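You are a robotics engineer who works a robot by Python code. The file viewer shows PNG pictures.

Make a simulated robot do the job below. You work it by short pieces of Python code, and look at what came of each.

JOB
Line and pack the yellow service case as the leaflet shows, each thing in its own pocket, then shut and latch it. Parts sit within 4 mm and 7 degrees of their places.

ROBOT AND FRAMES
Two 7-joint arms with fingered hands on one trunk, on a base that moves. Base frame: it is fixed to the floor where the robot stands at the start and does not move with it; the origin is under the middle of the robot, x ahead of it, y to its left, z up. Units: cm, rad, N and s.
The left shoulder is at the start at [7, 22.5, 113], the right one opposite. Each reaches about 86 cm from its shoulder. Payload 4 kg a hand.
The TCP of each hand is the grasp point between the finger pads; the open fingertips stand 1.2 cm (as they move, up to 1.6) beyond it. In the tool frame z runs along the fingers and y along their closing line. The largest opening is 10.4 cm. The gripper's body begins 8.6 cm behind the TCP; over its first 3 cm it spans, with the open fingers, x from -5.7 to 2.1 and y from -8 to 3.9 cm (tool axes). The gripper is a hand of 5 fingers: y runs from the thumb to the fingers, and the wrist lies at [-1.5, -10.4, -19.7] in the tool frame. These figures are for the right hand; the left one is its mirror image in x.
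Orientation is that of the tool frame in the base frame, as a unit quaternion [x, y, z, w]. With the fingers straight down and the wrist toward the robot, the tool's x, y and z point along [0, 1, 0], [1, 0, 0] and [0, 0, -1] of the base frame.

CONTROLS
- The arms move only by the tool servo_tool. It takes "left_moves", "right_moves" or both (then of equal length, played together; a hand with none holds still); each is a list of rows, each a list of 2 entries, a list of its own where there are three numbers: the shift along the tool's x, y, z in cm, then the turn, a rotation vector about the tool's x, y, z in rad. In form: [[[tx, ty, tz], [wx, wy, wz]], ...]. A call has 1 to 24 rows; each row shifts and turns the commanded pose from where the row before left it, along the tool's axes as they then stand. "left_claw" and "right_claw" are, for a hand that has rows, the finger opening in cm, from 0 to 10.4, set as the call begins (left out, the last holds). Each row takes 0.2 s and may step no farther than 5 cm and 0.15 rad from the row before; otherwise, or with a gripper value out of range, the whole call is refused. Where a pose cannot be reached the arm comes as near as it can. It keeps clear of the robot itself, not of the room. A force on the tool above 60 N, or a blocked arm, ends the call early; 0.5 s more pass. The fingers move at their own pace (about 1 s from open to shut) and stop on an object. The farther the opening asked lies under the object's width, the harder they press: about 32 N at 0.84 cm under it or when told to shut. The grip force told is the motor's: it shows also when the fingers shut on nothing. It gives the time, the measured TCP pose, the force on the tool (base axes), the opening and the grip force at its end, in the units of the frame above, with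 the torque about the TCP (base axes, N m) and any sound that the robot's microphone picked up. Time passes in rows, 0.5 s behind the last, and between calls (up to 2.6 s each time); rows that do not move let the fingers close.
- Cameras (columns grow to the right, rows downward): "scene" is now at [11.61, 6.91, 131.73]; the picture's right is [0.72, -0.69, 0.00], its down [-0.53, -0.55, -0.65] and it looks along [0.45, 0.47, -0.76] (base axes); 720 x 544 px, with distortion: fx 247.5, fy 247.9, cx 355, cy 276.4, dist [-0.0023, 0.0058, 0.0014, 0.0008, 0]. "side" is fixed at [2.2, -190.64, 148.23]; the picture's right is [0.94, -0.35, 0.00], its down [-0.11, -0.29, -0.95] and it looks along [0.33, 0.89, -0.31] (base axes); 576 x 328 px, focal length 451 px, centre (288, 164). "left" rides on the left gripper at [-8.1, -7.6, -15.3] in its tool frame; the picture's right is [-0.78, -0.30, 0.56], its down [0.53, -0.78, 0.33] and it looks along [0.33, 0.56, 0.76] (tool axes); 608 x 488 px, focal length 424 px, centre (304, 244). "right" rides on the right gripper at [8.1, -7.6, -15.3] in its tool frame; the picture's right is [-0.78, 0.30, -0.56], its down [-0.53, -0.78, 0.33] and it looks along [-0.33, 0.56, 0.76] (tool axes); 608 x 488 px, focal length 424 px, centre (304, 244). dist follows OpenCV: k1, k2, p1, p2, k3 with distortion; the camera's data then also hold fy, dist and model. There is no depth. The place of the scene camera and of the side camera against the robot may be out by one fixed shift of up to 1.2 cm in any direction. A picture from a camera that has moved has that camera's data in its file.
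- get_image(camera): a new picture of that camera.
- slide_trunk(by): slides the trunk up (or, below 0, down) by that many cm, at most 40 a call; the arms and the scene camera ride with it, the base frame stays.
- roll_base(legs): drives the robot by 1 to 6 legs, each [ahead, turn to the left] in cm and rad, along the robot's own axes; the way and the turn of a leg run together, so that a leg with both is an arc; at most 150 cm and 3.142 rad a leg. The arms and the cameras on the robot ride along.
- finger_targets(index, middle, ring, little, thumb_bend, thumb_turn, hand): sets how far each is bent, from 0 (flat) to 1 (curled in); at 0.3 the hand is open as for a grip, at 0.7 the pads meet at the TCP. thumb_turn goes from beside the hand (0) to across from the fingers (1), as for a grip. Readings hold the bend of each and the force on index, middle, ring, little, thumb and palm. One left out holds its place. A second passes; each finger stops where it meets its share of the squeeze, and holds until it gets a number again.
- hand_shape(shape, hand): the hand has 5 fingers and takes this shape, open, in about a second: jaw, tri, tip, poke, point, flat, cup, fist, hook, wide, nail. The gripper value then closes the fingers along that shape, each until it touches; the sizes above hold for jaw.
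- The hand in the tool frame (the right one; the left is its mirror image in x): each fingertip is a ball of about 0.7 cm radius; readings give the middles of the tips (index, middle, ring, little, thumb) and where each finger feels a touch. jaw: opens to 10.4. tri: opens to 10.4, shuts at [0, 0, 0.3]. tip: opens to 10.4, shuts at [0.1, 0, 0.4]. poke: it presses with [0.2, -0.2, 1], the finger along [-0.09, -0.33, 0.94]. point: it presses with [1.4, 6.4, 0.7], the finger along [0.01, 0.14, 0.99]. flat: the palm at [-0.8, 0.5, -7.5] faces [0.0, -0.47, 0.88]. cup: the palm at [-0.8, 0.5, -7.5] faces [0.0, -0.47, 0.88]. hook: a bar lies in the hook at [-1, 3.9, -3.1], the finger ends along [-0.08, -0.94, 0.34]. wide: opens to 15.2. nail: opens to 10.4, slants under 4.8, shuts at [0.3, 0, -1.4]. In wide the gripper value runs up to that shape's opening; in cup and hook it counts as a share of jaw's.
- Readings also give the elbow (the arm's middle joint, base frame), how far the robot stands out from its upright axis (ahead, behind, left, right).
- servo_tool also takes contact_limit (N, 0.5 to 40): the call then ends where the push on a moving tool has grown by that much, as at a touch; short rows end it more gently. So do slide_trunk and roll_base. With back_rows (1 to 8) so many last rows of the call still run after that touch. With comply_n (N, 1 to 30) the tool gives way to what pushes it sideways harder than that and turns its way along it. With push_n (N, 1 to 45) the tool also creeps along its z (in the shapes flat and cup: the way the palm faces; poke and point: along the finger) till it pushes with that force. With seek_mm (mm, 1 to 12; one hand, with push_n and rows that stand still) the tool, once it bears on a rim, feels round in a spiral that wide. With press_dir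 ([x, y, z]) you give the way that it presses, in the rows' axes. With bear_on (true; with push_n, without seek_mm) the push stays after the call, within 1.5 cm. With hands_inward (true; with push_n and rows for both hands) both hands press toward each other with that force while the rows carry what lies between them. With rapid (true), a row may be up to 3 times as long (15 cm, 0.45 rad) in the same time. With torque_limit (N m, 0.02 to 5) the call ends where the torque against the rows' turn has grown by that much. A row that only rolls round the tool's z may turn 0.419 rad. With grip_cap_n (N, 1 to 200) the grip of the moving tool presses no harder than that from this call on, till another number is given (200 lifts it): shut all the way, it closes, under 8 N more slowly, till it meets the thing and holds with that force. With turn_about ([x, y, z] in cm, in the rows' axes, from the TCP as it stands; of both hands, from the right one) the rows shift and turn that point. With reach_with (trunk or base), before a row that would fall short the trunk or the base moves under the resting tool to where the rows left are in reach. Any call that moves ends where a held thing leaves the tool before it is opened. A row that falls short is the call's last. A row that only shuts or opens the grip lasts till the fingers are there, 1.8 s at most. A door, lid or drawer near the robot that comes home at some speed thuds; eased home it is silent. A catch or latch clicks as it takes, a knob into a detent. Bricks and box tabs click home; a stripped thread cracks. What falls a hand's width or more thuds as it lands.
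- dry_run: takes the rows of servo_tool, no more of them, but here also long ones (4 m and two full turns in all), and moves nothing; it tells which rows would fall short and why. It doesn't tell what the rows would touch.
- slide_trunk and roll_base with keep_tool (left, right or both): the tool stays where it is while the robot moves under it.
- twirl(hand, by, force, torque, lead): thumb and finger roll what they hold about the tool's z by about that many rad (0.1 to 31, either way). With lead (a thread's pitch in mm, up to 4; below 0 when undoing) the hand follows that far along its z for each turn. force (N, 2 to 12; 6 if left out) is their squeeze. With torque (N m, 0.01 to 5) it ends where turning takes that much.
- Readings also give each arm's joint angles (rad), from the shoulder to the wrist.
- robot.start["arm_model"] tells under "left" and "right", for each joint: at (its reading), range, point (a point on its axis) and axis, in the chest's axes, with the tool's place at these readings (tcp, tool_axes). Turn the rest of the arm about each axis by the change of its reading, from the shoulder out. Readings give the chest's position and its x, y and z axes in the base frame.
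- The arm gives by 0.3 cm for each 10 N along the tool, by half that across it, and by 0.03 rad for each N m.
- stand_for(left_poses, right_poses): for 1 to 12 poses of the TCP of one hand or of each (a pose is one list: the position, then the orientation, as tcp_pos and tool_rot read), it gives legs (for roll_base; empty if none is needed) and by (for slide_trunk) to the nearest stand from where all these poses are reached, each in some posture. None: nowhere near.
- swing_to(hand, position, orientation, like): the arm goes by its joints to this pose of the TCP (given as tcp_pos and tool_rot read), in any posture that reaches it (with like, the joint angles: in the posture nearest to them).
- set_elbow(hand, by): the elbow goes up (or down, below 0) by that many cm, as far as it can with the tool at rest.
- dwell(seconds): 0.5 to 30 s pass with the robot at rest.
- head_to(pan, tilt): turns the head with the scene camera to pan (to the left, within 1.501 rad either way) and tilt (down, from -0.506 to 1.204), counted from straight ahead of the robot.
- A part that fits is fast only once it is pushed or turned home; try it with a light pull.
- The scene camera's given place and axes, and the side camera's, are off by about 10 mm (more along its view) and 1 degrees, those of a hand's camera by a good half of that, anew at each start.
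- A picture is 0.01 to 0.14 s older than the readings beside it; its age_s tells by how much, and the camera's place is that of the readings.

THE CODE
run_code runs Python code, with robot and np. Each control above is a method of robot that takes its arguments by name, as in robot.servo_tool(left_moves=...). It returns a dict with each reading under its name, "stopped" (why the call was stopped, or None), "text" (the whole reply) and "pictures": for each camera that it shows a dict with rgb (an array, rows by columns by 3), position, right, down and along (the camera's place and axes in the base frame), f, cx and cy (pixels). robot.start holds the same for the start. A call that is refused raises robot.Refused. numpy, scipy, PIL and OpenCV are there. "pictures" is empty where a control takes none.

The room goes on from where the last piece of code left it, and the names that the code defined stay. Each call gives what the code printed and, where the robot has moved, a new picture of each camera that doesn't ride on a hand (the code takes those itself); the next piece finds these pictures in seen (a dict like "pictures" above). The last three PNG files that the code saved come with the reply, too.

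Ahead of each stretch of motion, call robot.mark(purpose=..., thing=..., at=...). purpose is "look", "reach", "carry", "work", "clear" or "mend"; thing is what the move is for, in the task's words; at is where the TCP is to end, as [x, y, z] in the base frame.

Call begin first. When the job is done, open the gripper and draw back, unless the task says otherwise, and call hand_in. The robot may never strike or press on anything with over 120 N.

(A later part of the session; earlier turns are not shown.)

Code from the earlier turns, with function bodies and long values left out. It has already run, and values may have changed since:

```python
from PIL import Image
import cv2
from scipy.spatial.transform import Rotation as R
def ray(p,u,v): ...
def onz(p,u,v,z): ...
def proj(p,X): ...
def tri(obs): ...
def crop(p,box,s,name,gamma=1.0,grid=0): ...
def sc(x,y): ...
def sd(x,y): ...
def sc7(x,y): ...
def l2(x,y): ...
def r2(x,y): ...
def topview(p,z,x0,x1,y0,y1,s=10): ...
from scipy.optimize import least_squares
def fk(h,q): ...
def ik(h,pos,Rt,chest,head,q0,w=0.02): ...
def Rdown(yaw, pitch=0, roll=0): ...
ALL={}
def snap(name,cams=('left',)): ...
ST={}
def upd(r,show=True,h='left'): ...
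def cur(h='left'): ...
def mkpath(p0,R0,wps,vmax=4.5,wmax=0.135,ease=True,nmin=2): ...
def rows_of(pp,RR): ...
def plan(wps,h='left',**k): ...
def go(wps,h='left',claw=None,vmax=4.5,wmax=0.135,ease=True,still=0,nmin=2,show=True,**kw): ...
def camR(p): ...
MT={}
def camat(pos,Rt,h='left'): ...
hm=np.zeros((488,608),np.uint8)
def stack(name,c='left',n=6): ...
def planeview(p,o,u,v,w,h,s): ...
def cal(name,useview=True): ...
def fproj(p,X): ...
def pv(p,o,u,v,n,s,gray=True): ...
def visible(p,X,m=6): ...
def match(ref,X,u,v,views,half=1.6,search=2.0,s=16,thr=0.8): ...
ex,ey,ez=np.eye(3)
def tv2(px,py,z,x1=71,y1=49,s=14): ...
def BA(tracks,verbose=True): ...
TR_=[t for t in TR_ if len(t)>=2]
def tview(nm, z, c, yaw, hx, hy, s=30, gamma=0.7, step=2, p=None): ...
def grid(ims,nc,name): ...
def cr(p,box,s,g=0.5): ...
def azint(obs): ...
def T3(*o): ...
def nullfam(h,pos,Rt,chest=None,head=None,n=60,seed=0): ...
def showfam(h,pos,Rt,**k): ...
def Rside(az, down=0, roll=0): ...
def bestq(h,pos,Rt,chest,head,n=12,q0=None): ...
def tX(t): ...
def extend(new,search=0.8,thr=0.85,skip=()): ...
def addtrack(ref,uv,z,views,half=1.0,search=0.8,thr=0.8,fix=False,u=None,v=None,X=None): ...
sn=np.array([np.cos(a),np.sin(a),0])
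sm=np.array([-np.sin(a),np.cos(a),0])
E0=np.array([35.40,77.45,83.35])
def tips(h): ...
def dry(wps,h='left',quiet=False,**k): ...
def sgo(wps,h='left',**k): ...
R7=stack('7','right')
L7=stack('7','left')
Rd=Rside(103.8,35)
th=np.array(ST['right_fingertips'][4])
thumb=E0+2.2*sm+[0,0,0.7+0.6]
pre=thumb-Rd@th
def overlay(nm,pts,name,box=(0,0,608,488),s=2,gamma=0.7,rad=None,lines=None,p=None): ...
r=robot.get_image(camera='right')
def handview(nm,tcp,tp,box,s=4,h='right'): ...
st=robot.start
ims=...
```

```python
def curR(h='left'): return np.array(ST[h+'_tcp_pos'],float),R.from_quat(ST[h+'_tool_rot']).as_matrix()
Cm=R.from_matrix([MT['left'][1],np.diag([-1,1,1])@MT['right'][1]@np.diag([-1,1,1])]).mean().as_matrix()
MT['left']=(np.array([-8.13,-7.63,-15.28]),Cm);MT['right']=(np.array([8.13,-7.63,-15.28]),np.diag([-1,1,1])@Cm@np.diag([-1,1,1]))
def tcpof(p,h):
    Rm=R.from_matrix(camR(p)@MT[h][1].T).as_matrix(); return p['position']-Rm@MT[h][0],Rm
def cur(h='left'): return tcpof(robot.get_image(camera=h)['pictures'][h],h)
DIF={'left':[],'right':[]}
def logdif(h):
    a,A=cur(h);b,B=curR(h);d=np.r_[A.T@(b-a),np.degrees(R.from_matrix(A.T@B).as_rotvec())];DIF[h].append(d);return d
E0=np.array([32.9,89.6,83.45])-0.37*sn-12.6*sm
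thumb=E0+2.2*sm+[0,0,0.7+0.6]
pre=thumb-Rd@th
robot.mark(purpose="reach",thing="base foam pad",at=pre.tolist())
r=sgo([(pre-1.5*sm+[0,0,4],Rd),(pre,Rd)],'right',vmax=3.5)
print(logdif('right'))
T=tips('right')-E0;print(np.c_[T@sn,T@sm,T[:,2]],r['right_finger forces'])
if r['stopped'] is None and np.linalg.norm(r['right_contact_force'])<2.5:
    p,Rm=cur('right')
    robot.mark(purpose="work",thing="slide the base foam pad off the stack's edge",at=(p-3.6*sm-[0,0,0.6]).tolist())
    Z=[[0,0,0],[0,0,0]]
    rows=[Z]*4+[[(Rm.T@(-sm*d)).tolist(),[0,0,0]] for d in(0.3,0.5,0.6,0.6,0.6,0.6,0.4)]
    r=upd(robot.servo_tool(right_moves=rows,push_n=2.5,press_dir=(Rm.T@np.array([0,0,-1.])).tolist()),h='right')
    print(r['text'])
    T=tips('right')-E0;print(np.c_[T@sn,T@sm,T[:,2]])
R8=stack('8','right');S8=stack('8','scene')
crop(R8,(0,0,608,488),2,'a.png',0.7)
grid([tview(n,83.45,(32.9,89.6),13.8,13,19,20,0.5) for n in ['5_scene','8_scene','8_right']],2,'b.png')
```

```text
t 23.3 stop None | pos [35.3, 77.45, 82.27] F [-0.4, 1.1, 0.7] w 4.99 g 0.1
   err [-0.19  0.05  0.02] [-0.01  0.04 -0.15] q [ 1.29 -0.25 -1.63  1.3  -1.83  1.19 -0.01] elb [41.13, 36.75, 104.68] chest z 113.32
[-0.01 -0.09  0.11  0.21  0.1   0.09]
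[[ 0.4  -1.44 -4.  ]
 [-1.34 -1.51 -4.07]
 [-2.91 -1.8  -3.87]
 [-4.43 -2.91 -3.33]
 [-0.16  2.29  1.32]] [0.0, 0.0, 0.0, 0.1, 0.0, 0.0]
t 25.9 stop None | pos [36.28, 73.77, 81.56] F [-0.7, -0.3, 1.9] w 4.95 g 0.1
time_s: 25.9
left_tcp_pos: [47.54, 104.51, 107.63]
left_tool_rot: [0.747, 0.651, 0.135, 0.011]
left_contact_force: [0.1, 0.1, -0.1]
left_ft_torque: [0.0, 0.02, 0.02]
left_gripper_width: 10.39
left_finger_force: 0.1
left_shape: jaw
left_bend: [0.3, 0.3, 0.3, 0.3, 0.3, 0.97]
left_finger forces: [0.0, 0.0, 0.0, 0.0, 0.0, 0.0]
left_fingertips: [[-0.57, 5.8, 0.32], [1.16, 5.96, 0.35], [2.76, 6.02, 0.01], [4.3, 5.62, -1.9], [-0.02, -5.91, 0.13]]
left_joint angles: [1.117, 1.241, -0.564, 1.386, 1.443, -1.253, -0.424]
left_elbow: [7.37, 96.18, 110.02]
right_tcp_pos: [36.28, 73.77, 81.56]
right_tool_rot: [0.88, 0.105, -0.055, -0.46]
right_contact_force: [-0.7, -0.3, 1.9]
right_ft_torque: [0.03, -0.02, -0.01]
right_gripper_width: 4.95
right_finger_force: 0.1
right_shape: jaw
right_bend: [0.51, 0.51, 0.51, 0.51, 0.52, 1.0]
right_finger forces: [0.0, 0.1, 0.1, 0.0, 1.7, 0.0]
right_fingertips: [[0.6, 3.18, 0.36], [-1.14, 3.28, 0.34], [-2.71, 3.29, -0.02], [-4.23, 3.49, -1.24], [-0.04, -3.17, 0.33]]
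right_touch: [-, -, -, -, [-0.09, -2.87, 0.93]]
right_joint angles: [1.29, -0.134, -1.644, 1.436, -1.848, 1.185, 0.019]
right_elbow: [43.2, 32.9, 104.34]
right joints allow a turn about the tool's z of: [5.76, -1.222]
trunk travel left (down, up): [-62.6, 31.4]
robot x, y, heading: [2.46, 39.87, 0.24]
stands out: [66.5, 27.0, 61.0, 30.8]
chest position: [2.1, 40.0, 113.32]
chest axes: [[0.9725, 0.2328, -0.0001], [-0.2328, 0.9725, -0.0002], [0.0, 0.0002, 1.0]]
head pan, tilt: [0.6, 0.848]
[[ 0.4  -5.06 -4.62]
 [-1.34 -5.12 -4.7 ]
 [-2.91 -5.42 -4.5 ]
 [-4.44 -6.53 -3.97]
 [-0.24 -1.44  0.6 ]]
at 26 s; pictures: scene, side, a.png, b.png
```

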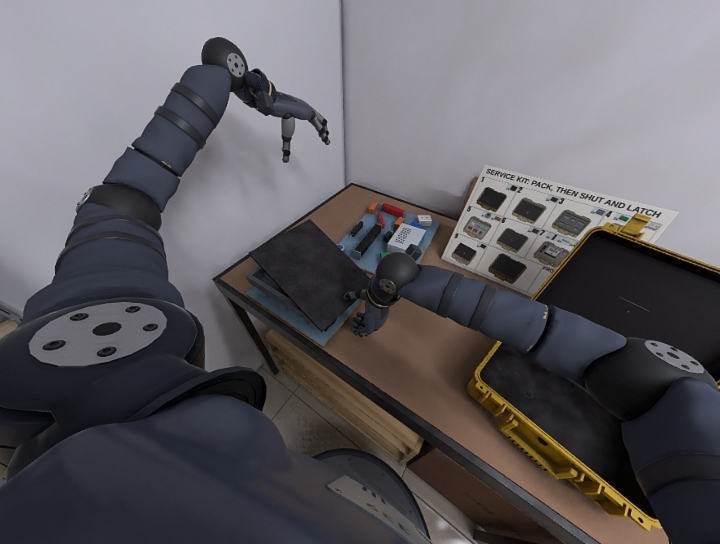

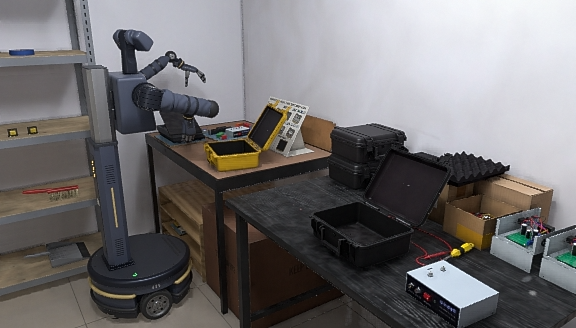

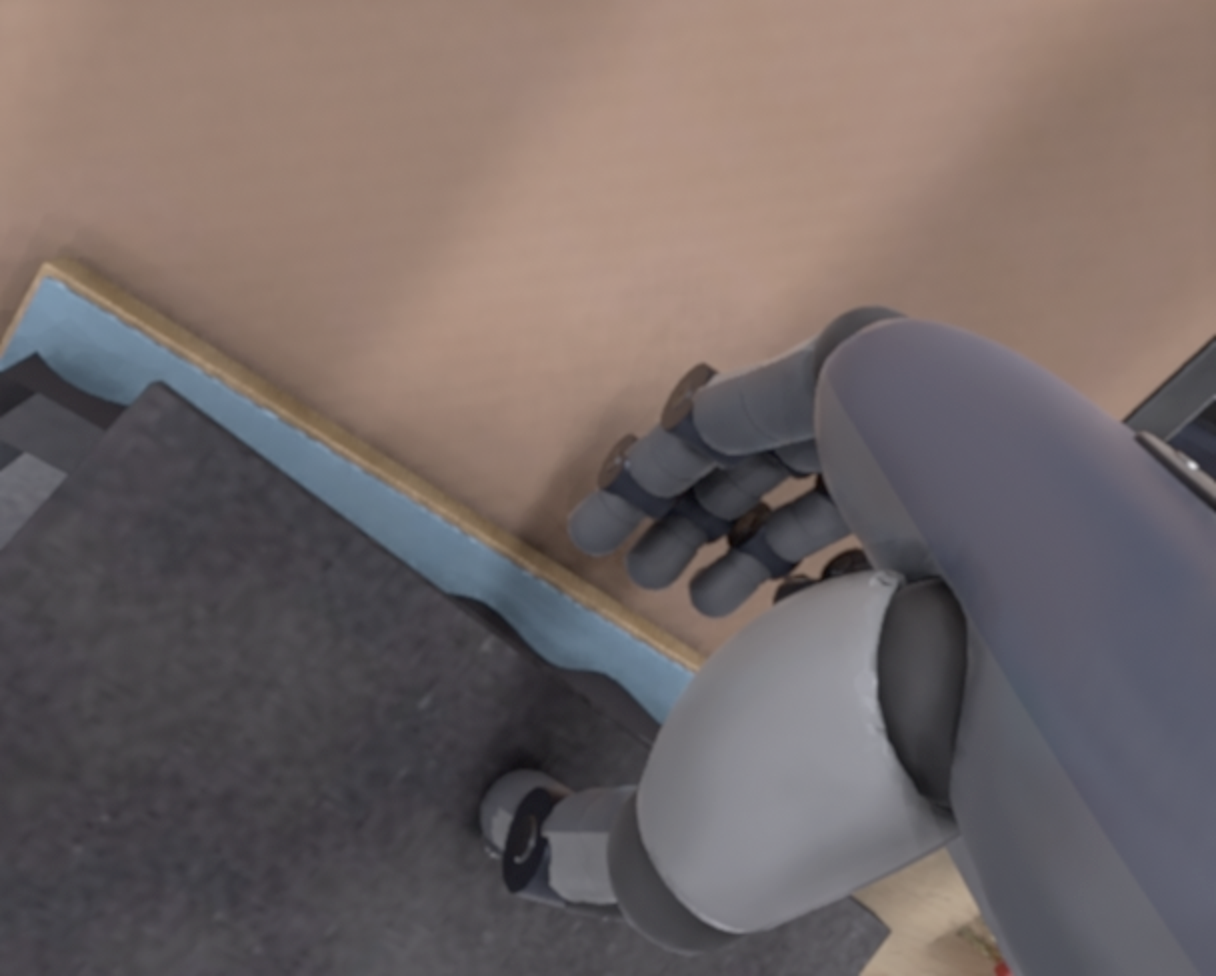

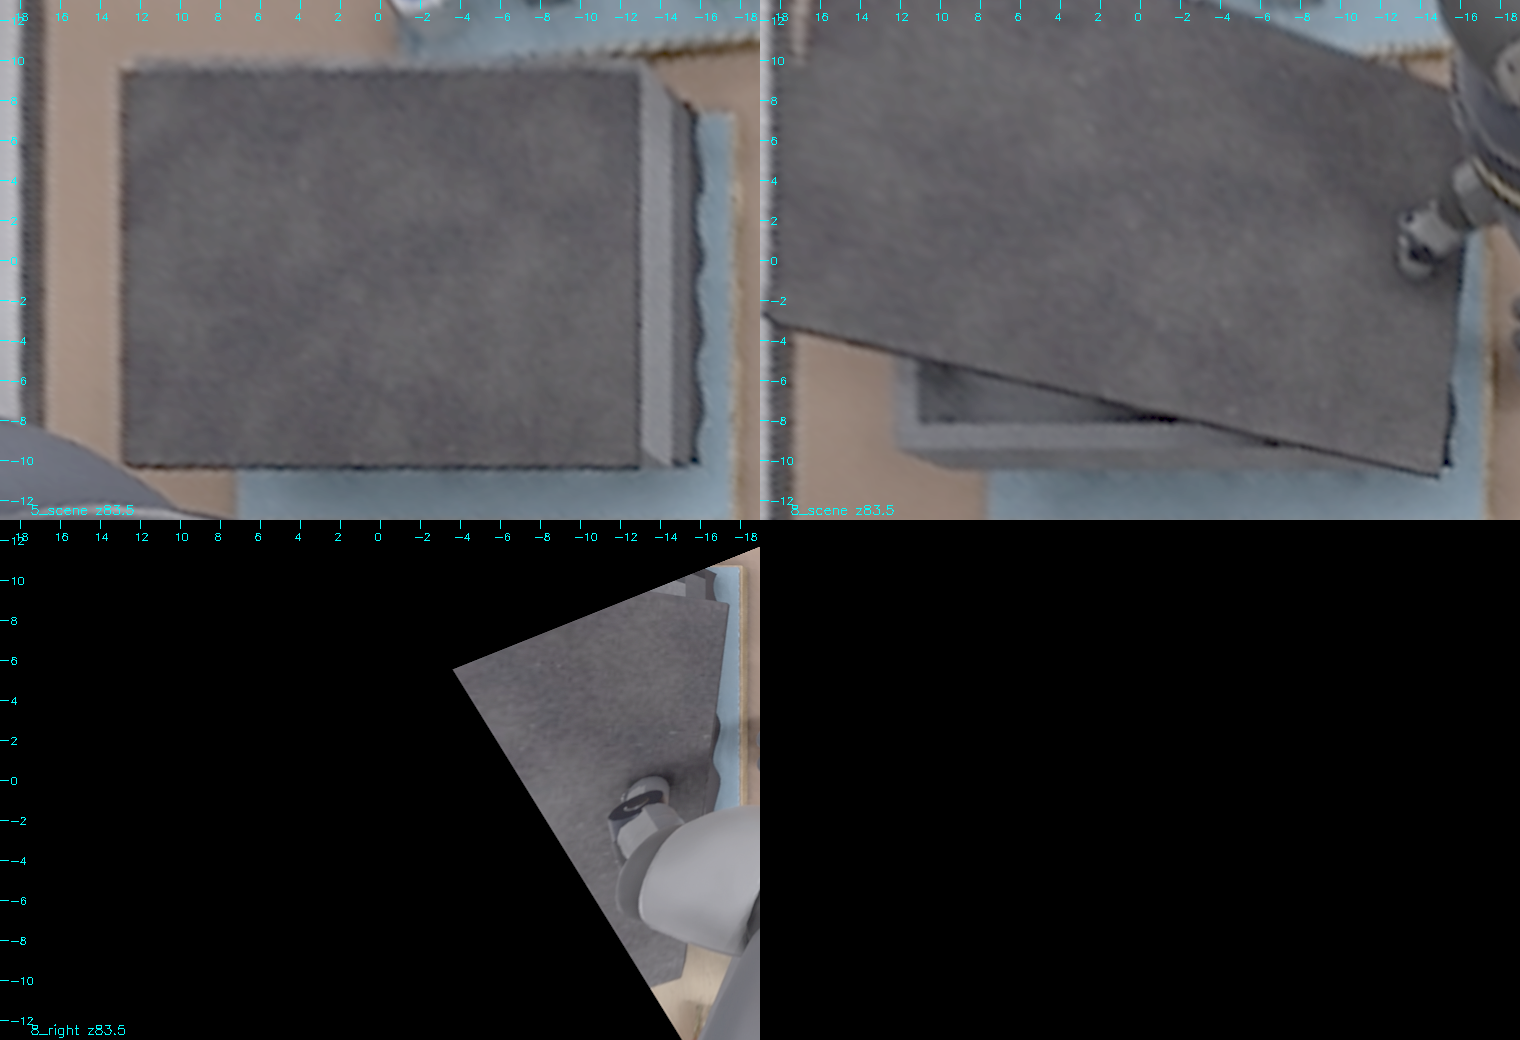

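```python
D8=stack('8','side')
grid([cr(S8,(235,205,375,345),6),cr(D8,(145,95,215,165),12)],2,'a.png')
def fitrect(obs,c0,R0,L=(19.8,25.5),fitL=False):
    # obs: (view,(sx,sy),u,v) corners of the top face ; x short, y long
    def mk(x): return c0+x[:3],R.from_rotvec(x[3:6]).as_matrix()@R0,np.array(L)+x[6:8]
    def f(x):
        c,Rm,l=mk(x)
        return np.concatenate([fproj(cal(n),c+Rm@np.array([s[0]*l[0]/2,s[1]*l[1]/2,0]))[0]-[u,v] for n,s,u,v in obs]+[x[6:8]*(3 if fitL else 100)])
    s=least_squares(f,np.zeros(8));c,Rm,l=mk(s.x)
    print('centre',c,'ypr',R.from_matrix(Rm).as_euler('ZXY',degrees=True),'L',l,'res',s.fun[:-2]);return c,Rm,l
Rs=np.array([sn,sm,ez]).T
c,Rm,l=fitrect([('8_scene',(-1,1),249.5,252),('8_scene',(1,1),309,220),('8_scene',(-1,-1),322,331),('8_right',(1,-1),81,191),('8_right',(-1,-1),444,464.5)],E0+9*sm,Rs,fitL=True)
e=c-Rm[:,1]*l[1]/2-E0;print('edge',e@sn,e@sm,e[2]); print('thumb above top',(tips('right')[4]-c)@Rm[:,2])
```

```text
centre [34.45 86.11 86.89] ypr [ 7.1  21.6   4.75] L [19.6  25.46] res [-0.73 -0.02  0.52  0.17 -0.11 -0.36 -0.01 -0.02  0.03 -0.06]
edge -0.3416095677488539 -2.9093307055792117 -1.241416156814779
thumb above top 1.1629975880461765
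at 26 s; pictures: a.png
```

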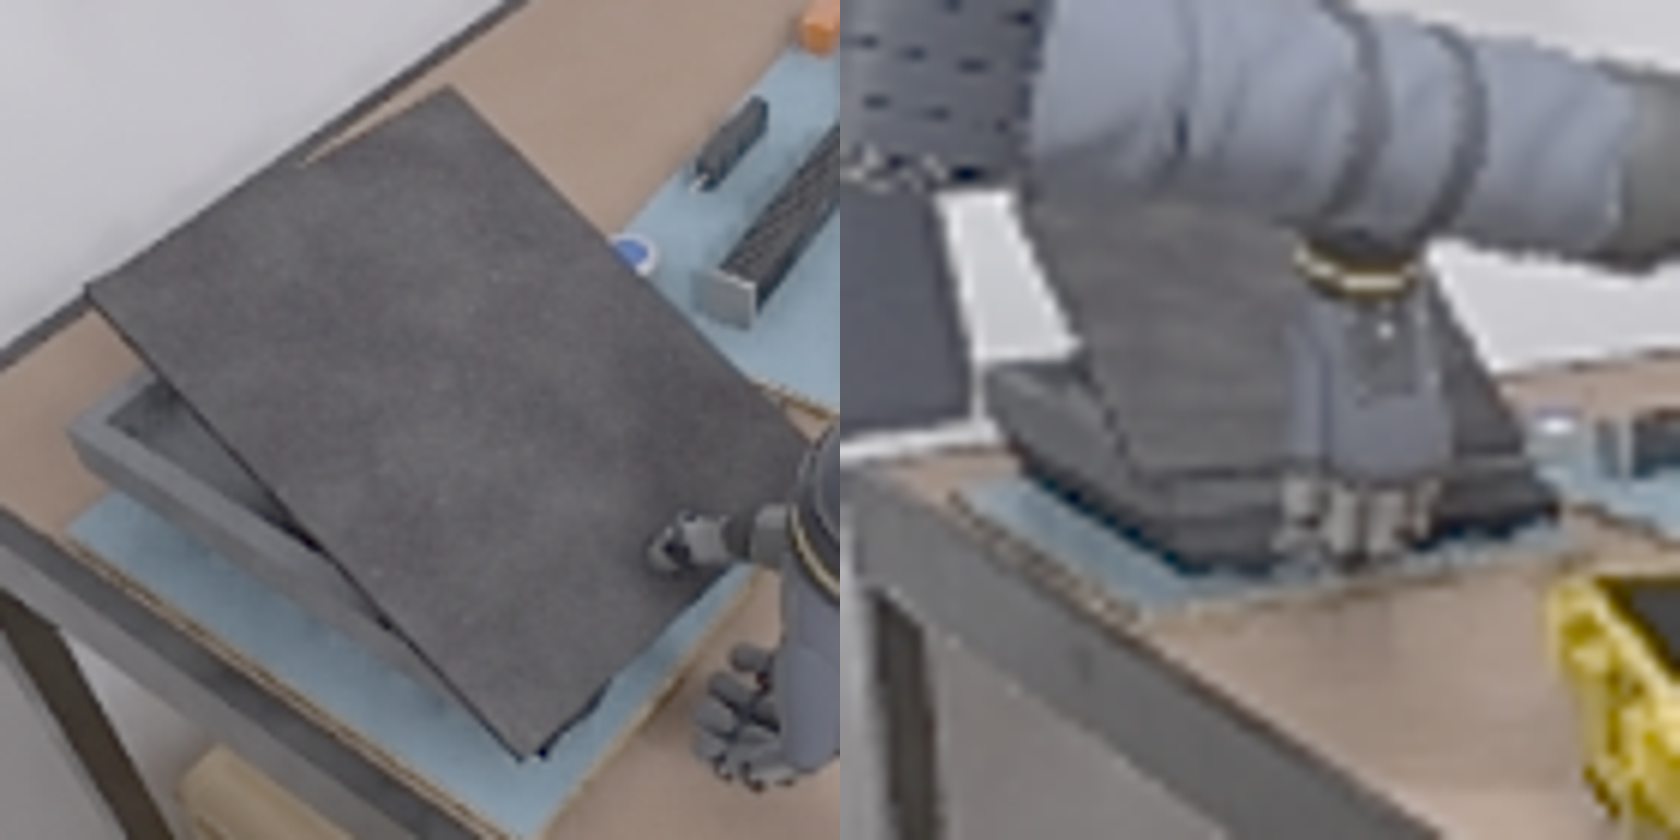

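```python
p,Rm=cur('right'); t0=p+Rm@np.array(ST['right_fingertips'][4])
Rg=Rside(101,0)
G=E0-1.7*sm+0.2*sn+[0,0,-0.3]
robot.mark(purpose="reach",thing="base foam pad",at=G.tolist())
w1=(p+[0,0,0.9],Rm)
rows=plan([w1],'right',vmax=0.25,ease=False)
Rh=Rside(102.5,17); w2=(t0+[0,0,1.7]-Rh@th,Rh)
pp,RR=mkpath(*w1,[w2,(G,Rg)],vmax=2,wmax=0.11)
rows+=rows_of(pp,RR)
for a_,b_ in zip(pp,RR):
    T=np.array(ST['right_fingertips'])@b_.T+a_-E0; print((T@sm)[[0,1,2,4]],T[[0,4],2])
t=robot.dry_run(right_moves=rows)['text'];print(t)
if 'every row' in t:
    r=upd(robot.servo_tool(right_moves=rows),h='right');print(r['right_elbow'],r['right_finger forces'])
    R9=stack('9','right');S9=stack('9','scene')
    crop(R9,(0,0,608,488),2,'a.png',0.7)
    grid([tview(n,83.45,(32.9,89.6),13.8,13,19,20,0.5) for n in ['9_scene','9_right']],2,'b.png')
```

```text
[-5.06 -5.12 -5.42 -1.44] [-3.72  1.5 ]
[-4.75 -4.81 -5.11 -1.47] [-3.81  1.63]
[-4.19 -4.23 -4.53 -1.5 ] [-3.89  1.86]
[-3.59 -3.61 -3.92 -1.51] [-3.92  2.09]
[-2.95 -2.95 -3.25 -1.51] [-3.88  2.3 ]
[-2.26 -2.23 -2.53 -1.47] [-3.75  2.55]
[-1.67 -1.62 -1.91 -1.41] [-3.58  2.77]
[-1.37 -1.3  -1.59 -1.37] [-3.48  2.87]
every row is in reach
right fingertips at the last pose, as now bent (base frame): [[36.6, 76.2, 80.0], [35.0, 75.8, 80.0], [33.5, 75.1, 79.9], [32.2, 73.7, 79.7], [36.1, 76.0, 86.4]]
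t 28.4 stop None | pos [36.19, 75.58, 83.03] F [0.6, -0.1, -0.9] w 5.02 g 0.1
[41.93, 24.94, 95.78] [0.0, 0.0, 0.0, 0.0, 0.0, 0.0]
at 28 s; pictures: scene, side, a.png, b.png
```

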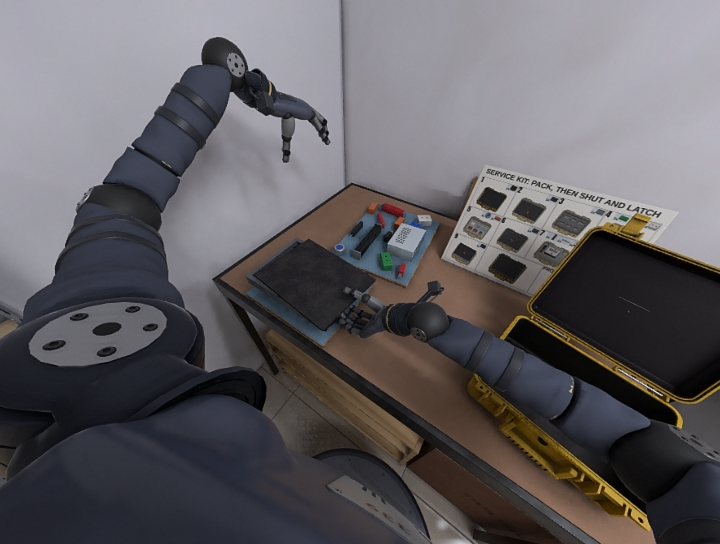

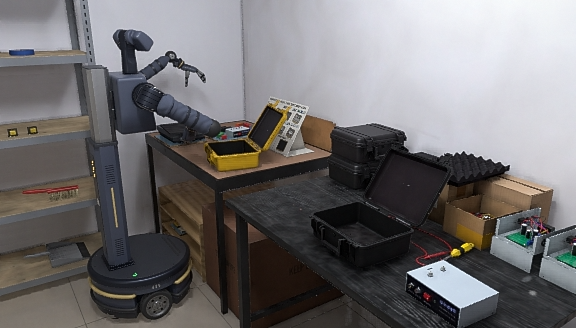

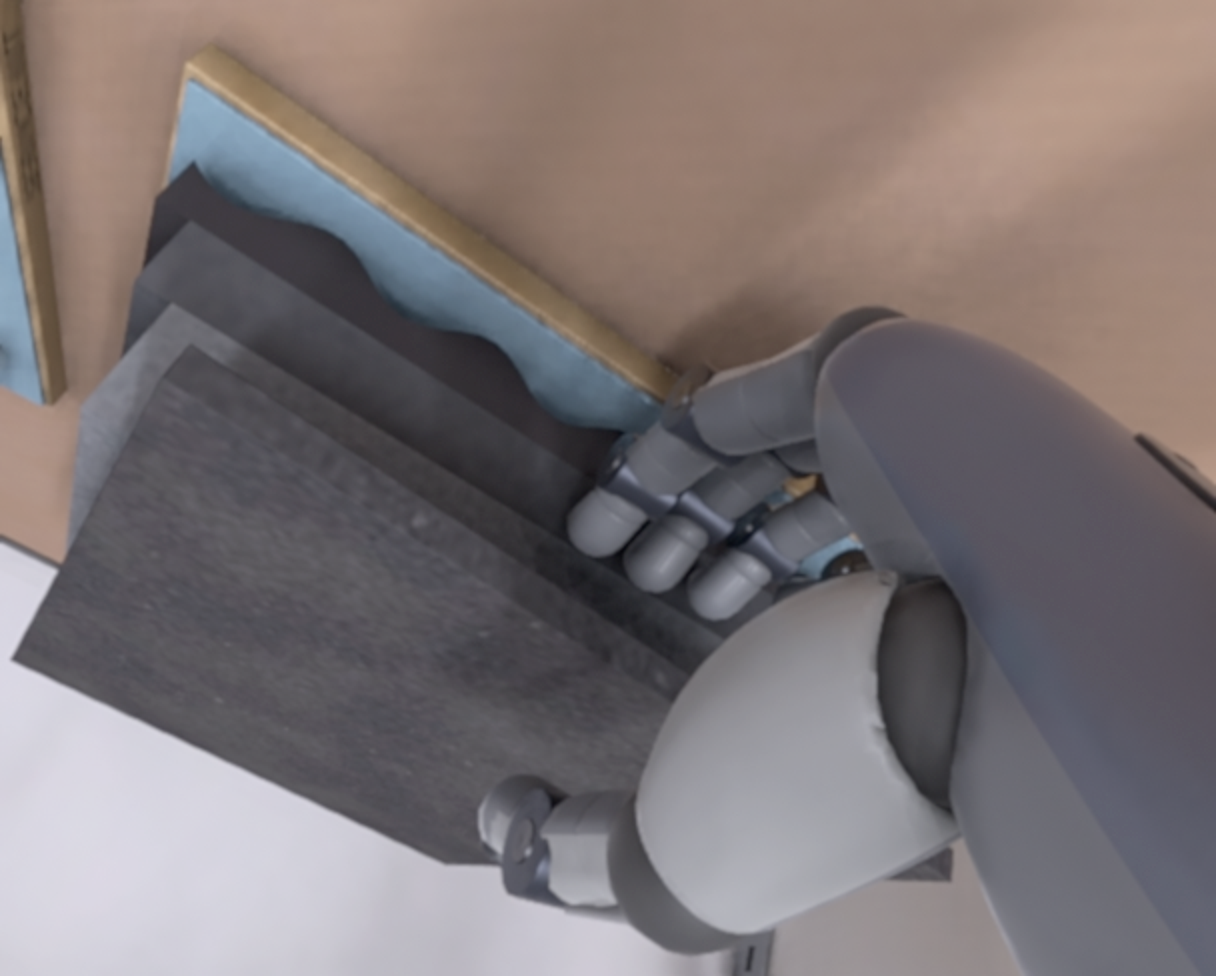

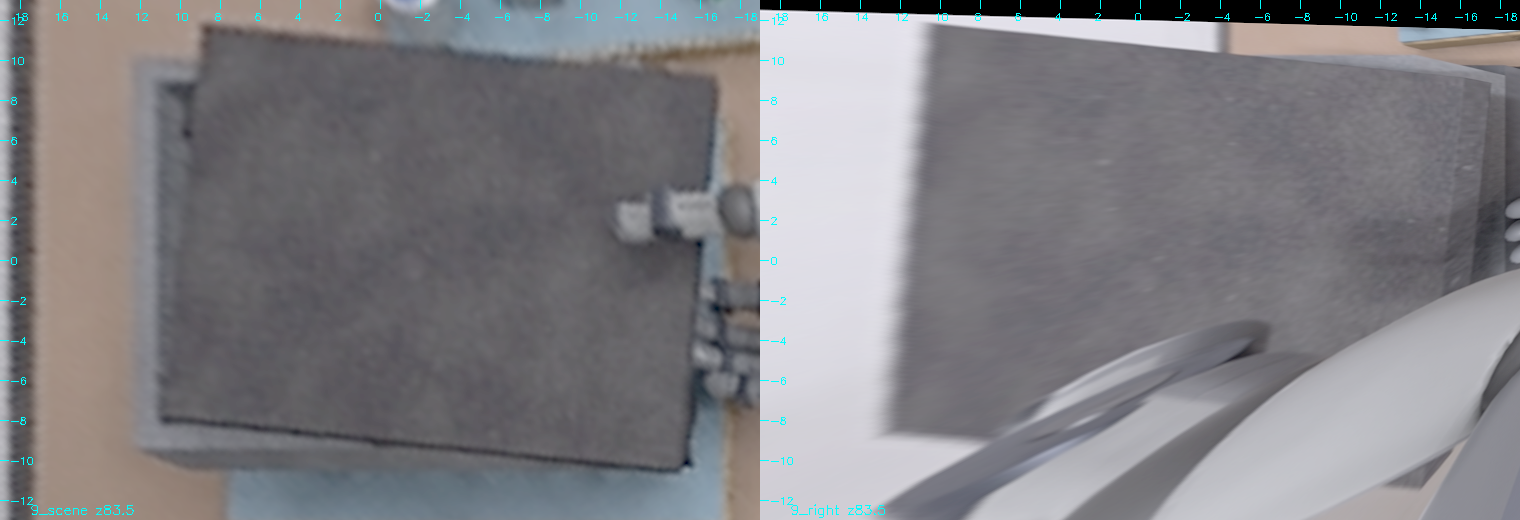

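```python
def cornerref(nm,u,v,w=3):
    g=cv2.cvtColor(ALL[nm]['rgb'],cv2.COLOR_RGB2GRAY)
    return cv2.cornerSubPix(g,np.array([[[u,v]]],np.float32),(w,w),(-1,-1),(3,40,0.01))[0,0]
def loc(nm,x,y,z=83.45): return (nm,fproj(cal(nm),np.array([32.9,89.6,z])+x*sn+y*sm)[0])
obs=[('9_scene',s,*loc('9_scene',*xy)[1]) for s,xy in[((1,1),(11.75,8.9)),((-1,1),(-8.0,11.0))]]
obs+=[('9_right',(1,1),6,329),('9_right',(-1,1),223,431),('9_right',(1,-1),82,190.5)]
c,Rm,l=fitrect(obs,E0+10*sm,Rs,fitL=True)
print('thickness',onz(cal('9_right'),95.5,172.5,83.0),c+Rm@np.array([l[0]/2,-l[1]/2,0]))
robot.mark(purpose="reach",thing="base foam pad",at=cur('right')[0].tolist())
Z=[[0,0,0],[0,0,0]]
r=upd(robot.servo_tool(right_moves=[Z]*3,right_claw=0,grip_cap_n=20),h='right')
print(r['right_finger forces'],np.array(r['right_fingertips']),r['right_touch'] if 'right_touch' in r else None,r['right_ft_torque'])
R10=stack('10','right');crop(R10,(0,0,608,488),2,'a.png',0.7)
```

```text
centre [34.06 86.94 83.68] ypr [ 7.89  0.02 -0.03] L [19.73 25.5 ] res [-0.16 -0.28  0.12 -0.3  -0.03 -0.09  0.18  0.01  0.01  0.01]
thickness [45.62 75.51 83.  ] [45.58 75.66 83.68]
t 31.0 stop None | pos [36.21, 75.7, 83.3] F [-0.9, 0.4, 1.6] w 0.02 g 19.7
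[9.2, 3.7, 2.8, 3.2, 20.8, 0.1] [[ 0.57  0.61  0.5 ]
 [-1.09  0.61  0.36]
 [-2.71  0.6   0.12]
 [-4.47  0.52 -1.17]
 [ 0.04 -1.26  0.37]] [[0.59, 0.11, 0.41], [-1.08, 0.05, 0.24], [-2.62, 0.2, 0.15], [-4.36, 0.02, -1.23], [0.04, -0.73, 0.35]] [0.1, -0.21, 0.06]
at 31 s; pictures: scene, side, a.png
```

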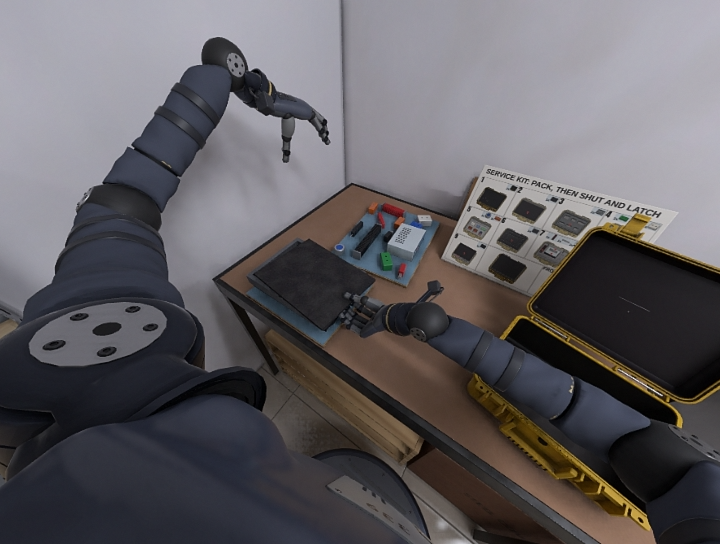

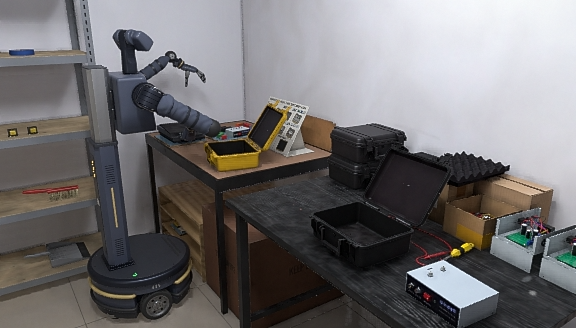

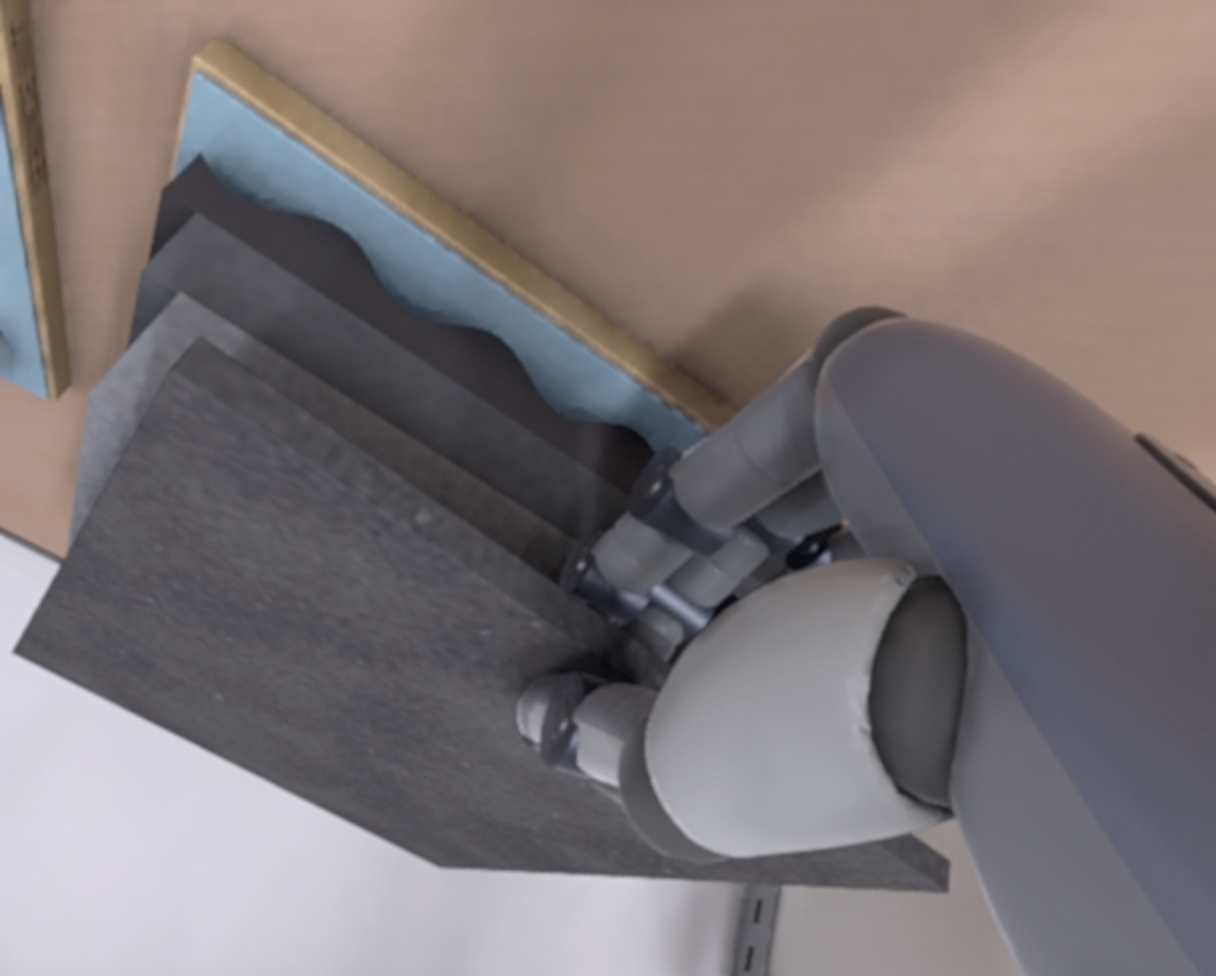

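```python
p,Rm=cur('right')
tg=p+[0,0,7]-2*sm
robot.mark(purpose="carry",thing="base foam pad",at=tg.tolist())
r=sgo([(p+[0,0,1.5],Rm),(tg,Rm)],'right',vmax=1.5)
print(r['right_finger forces'],np.array(r['right_fingertips']),r.get('right_touch'),r['right_ft_torque'])
R11=stack('11','right');S11=stack('11','scene');crop(R11,(0,0,608,488),2,'a.png',0.7)
crop(S11,(200,170,420,370),5,'b.png',0.6)
```

```text
t 32.6 stop None | pos [36.62, 73.73, 90.14] F [1.2, 1.0, 0.3] w 0.03 g 19.6
   err [ 0.19 -0.07 -0.15] [ 0.01  0.52 -0.13] q [ 1.11  0.16 -1.49  1.75 -2.03  0.73  0.03] elb [43.76, 23.24, 98.86] chest z 113.32
[14.5, 4.9, 1.0, 0.0, 19.0, 0.0] [[ 0.05  0.78  0.38]
 [-1.09  0.61  0.36]
 [-2.68  0.28 -0.15]
 [-4.26  0.19 -1.23]
 [ 0.01 -0.9   0.33]] [[0.21, 0.51, 0.48], [-1.04, 0.14, 0.33], [-2.63, -0.23, -0.14], None, [-0.08, -0.51, 0.37]] [-0.02, -0.01, 0.0]
at 33 s; pictures: scene, side, a.png, b.png
```

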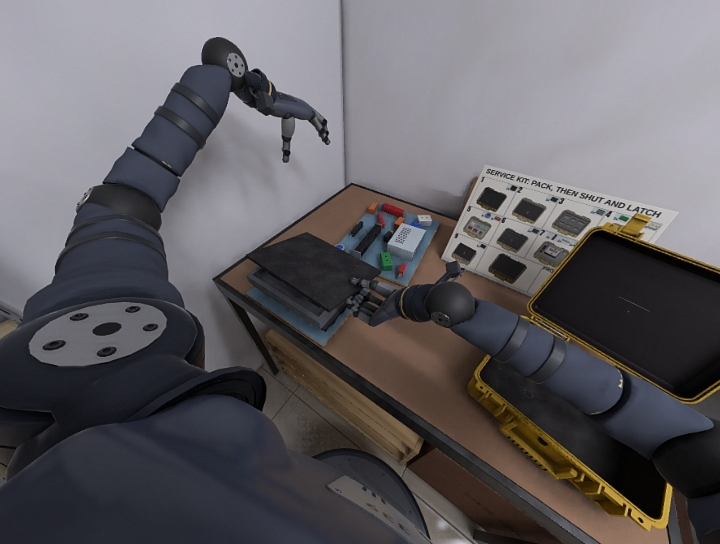

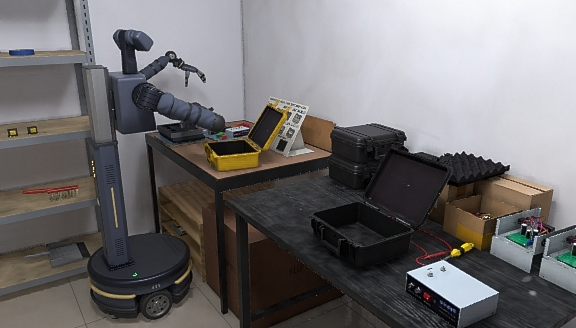

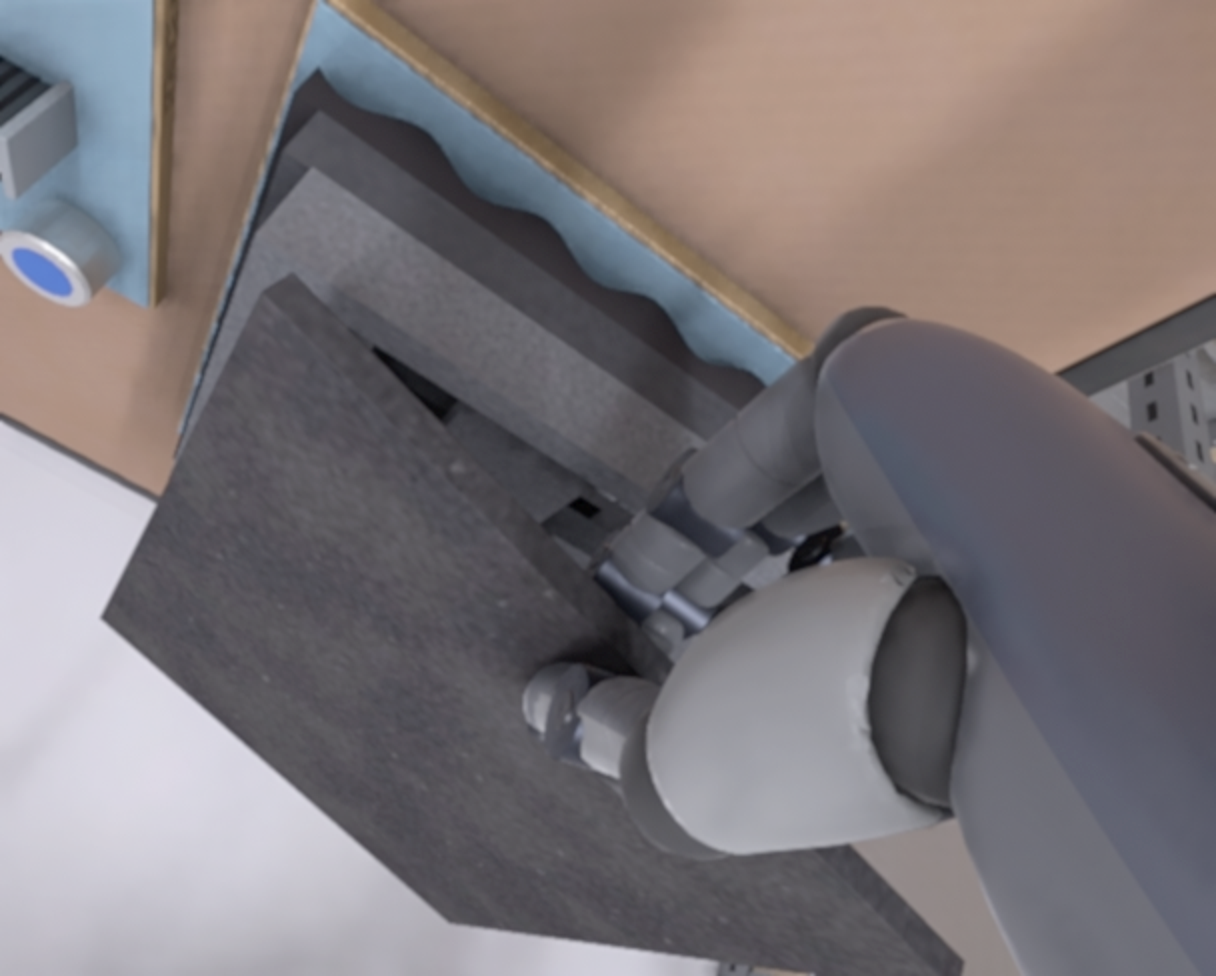

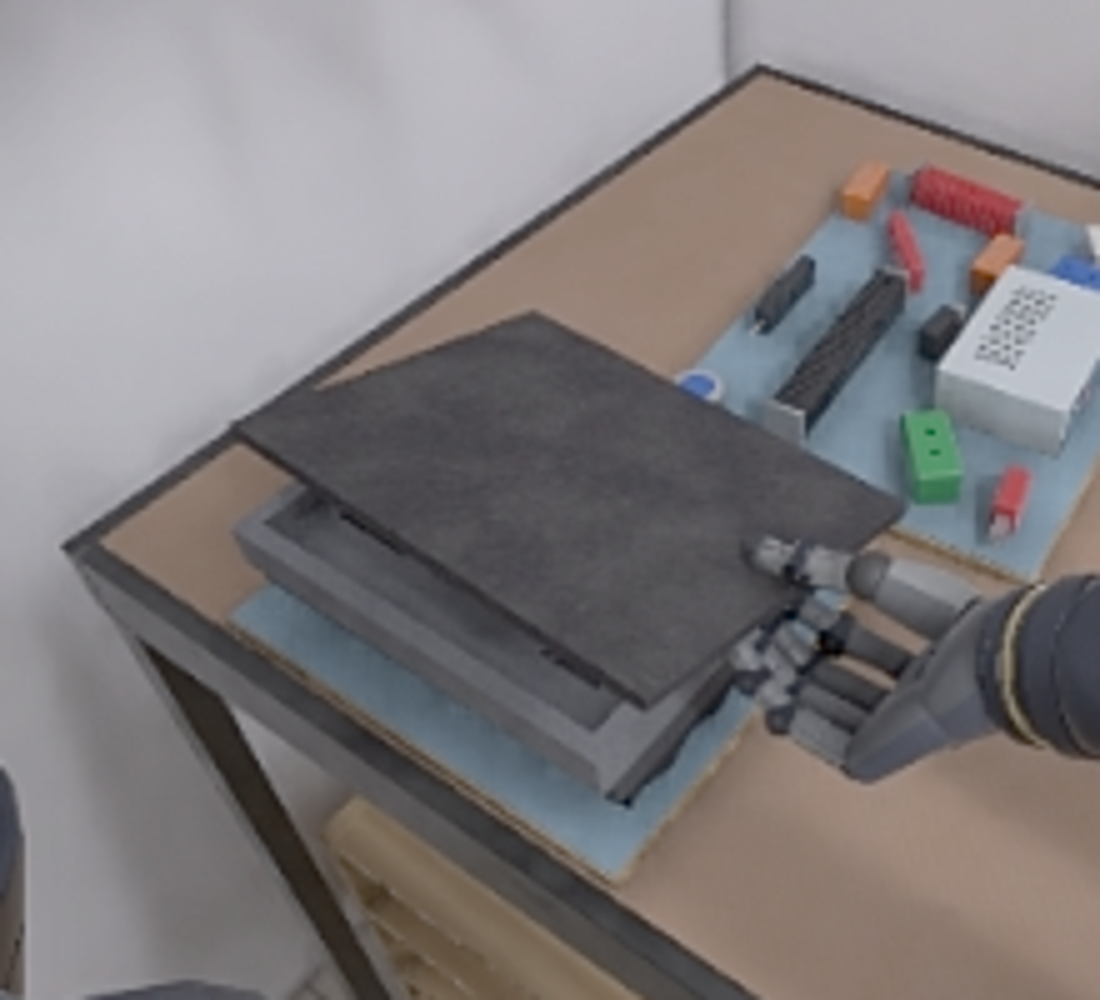

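```python
def edgepts(nm,A,B,w=4,n=None,pol=0,f=None,trim=0.06,p=None,ch=None,minstr=1.5):
    # subpixel edge points near the projection of 3D segment A-B
    p=cal(nm) if p is None else p
    img=p['rgb'].astype(np.float32); g=img.mean(2) if ch is None else img@np.array(ch,np.float32)
    a,b=fproj(p,np.array([A,B]));Lp=np.linalg.norm(b-a);n=n or max(3,int(Lp/8))
    out=[]
    for t in np.linspace(trim,1-trim,n):
        X=np.array(A)+t*(np.array(B)-A)
        if (X-p['position'])@p['along']<2: continue
        c=fproj(p,X)[0];d=fproj(p,X+1e-2*(np.array(B)-A))[0]-c;d/=np.linalg.norm(d);nr=np.array([-d[1],d[0]])
        if not(w+4<c[0]<g.shape[1]-w-4 and w+4<c[1]<g.shape[0]-w-4): continue
        if f is not None and not f(c): continue
        ss=np.arange(-w-1,w+1.01,0.25);tt=np.arange(-3,3.1,1.0)
        G=c+ss[:,None,None]*nr+tt[None,:,None]*d
        pr=cv2.remap(g,G[...,0].astype(np.float32),G[...,1].astype(np.float32),cv2.INTER_CUBIC).mean(1)
        gr=np.gradient(cv2.GaussianBlur(pr.reshape(-1,1),(0,0),2).ravel())*4
        s_=np.abs(gr) if pol==0 else gr*pol
        k=np.argmax(s_[4:-4])+4
        if s_[k]<minstr or k in(4,len(s_)-5): continue
        dk=(s_[k-1]-s_[k+1])/(2*(s_[k-1]-2*s_[k]+s_[k+1]))
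        out.append(c+(ss[k]+0.25*dk)*nr)
    return np.array(out).reshape(-1,2)
def nomask(nm):
    c=ALL[nm]['cam']
    if c=='left': return lambda uv: not hm[int(uv[1]),int(uv[0])]
    if c=='right': return lambda uv: not hm[int(uv[1]),607-int(uv[0])]
    return None
def linedist(p,A,B,uv):
    # pixel-like distance of rays to the plane through the camera and line AB
    nrm=np.cross(A-p['position'],B-p['position']);nrm/=np.linalg.norm(nrm)
    return uv@nrm*p['f']
def dirs(p,uv): return np.array([ray(p,*x)[1] for x in uv]).reshape(-1,3)
def rectedges(c,Rm,l):
    K=[c+Rm@np.array([sx*l[0]/2,sy*l[1]/2,0]) for sx,sy in((1,1),(1,-1),(-1,-1),(-1,1))]
    return [(K[i],K[(i+1)%4]) for i in range(4)]   # back,right,front,left
def fitedges(spec,c0,R0,l0,free='xyzabcLW',w=(4,2),name=None,**kw):
    # spec: {view:[edge idx,...]}
    idx=['xyzabcLW'.index(k) for k in free]
    def mk(v):
        x=np.zeros(8);x[idx]=v
        return c0+x[:3],R.from_rotvec(x[3:6]).as_matrix()@R0,np.array(l0)+x[6:8]
    v=np.zeros(len(idx))
    for wi in w:
        Es=rectedges(*mk(v));dat=[]
        for nm,es in spec.items():
            p=cal(nm)
            for e in es:
                k=dict(kw); 
                if isinstance(e,tuple): e,k2=e;k.update(k2)
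                k.setdefault('f',nomask(nm))
                uv=edgepts(nm,*Es[e],w=wi,**k)
                if len(uv): dat.append((nm,p,e,dirs(p,uv),uv))
        def f(v):
            Es=rectedges(*mk(v)); return np.concatenate([linedist(p,*Es[e],d) for nm,p,e,d,uv in dat]+[v*0.05])
        v=least_squares(f,v,loss='cauchy',f_scale=0.3).x
    c,Rm,l=mk(v);Es=rectedges(c,Rm,l)
    print('centre',c,'ypr',R.from_matrix(Rm).as_euler('ZXY',degrees=True),'size',l)
    print('   ',' '.join('%s/%d:%d,%.1f'%(nm,e,len(d),np.median(linedist(p,*Es[e],d))) for nm,p,e,d,uv in dat))
    return c,Rm,l
Rz=lambda a:R.from_euler('z',a,degrees=True).as_matrix()
cC,RC,lC=fitedges({n:[0,1,2,3] for n in['0_left','3_right','0_right','5_right','6_right','7_right','5_scene','4_scene']},np.array([53.03,31.28,83.5]),Rz(0.6),(20.55,27.0),free='xyzcLW',w=(3,2),trim=0.1,pol=-1,ch=(0.5,0.5,-0.5))
print([ (tX(t)) for t in TR_[54:58]])
obs=[('11_right',(1,1),51,308.5),('11_right',(-1,1),224.5,460.5),('11_right',(1,-1),131,146),('11_scene',(1,1),306,232),('11_scene',(-1,1),246.5,255),('11_scene',(1,-1),381,270.5),('11_scene',(-1,-1),329,309.7)]
c,Rm,l=fitrect(obs,np.array([34,85,90.]),Rz(8),L=(19.73,25.5))
p,Rt=cur('right');print('in hand',Rt.T@(c-p),R.from_matrix(Rt.T@Rm).as_rotvec(degrees=True))
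grid([overlay('11_right',None,None,s=1,lines=[[e[0] for e in rectedges(c,Rm,l)]]),overlay('3_right',None,None,s=1,lines=[[e[0] for e in rectedges(cC,RC,lC)]])],2,'a.png')
```

```text
centre [53.15 31.2  83.44] ypr [0.64 0.   0.  ] size [20.71 27.01]
    0_left/0:28,0.2 0_left/2:26,-0.1 0_left/3:19,-0.2 3_right/0:34,0.0 3_right/1:20,0.6 3_right/2:34,-0.1 3_right/3:21,0.0 0_right/0:26,-0.2 0_right/1:28,-0.1 5_right/0:15,0.1 5_right/2:4,0.0 5_right/3:27,-0.1 6_right/2:15,0.2 6_right/3:20,0.1 7_right/2:2,0.2 7_right/3:15,0.3 5_scene/0:17,-0.0 5_scene/1:11,0.1 5_scene/2:22,0.2 5_scene/3:8,0.0 4_scene/0:12,0.0 4_scene/1:9,0.2 4_scene/2:16,0.2 4_scene/3:8,-0.0
[array([52.85, 34.75, 75.21]), array([55.06, 38.28, 75.28]), array([53.4 , 41.21, 75.12]), array([47.55, 41.  , 75.37])]
centre [34.16 84.83 90.52] ypr [10.97 -0.14 14.92] L [19.73 25.5 ] res [-0.28 -0.25  1.3  -0.19  0.21 -0.19  0.71 -1.05 -0.95 -1.63  0.02 -0.81 -0.3  -1.14]
in hand [-0.41 -0.36 11.47] [89.42 11.53 11.42]
at 33 s; pictures: a.png
```

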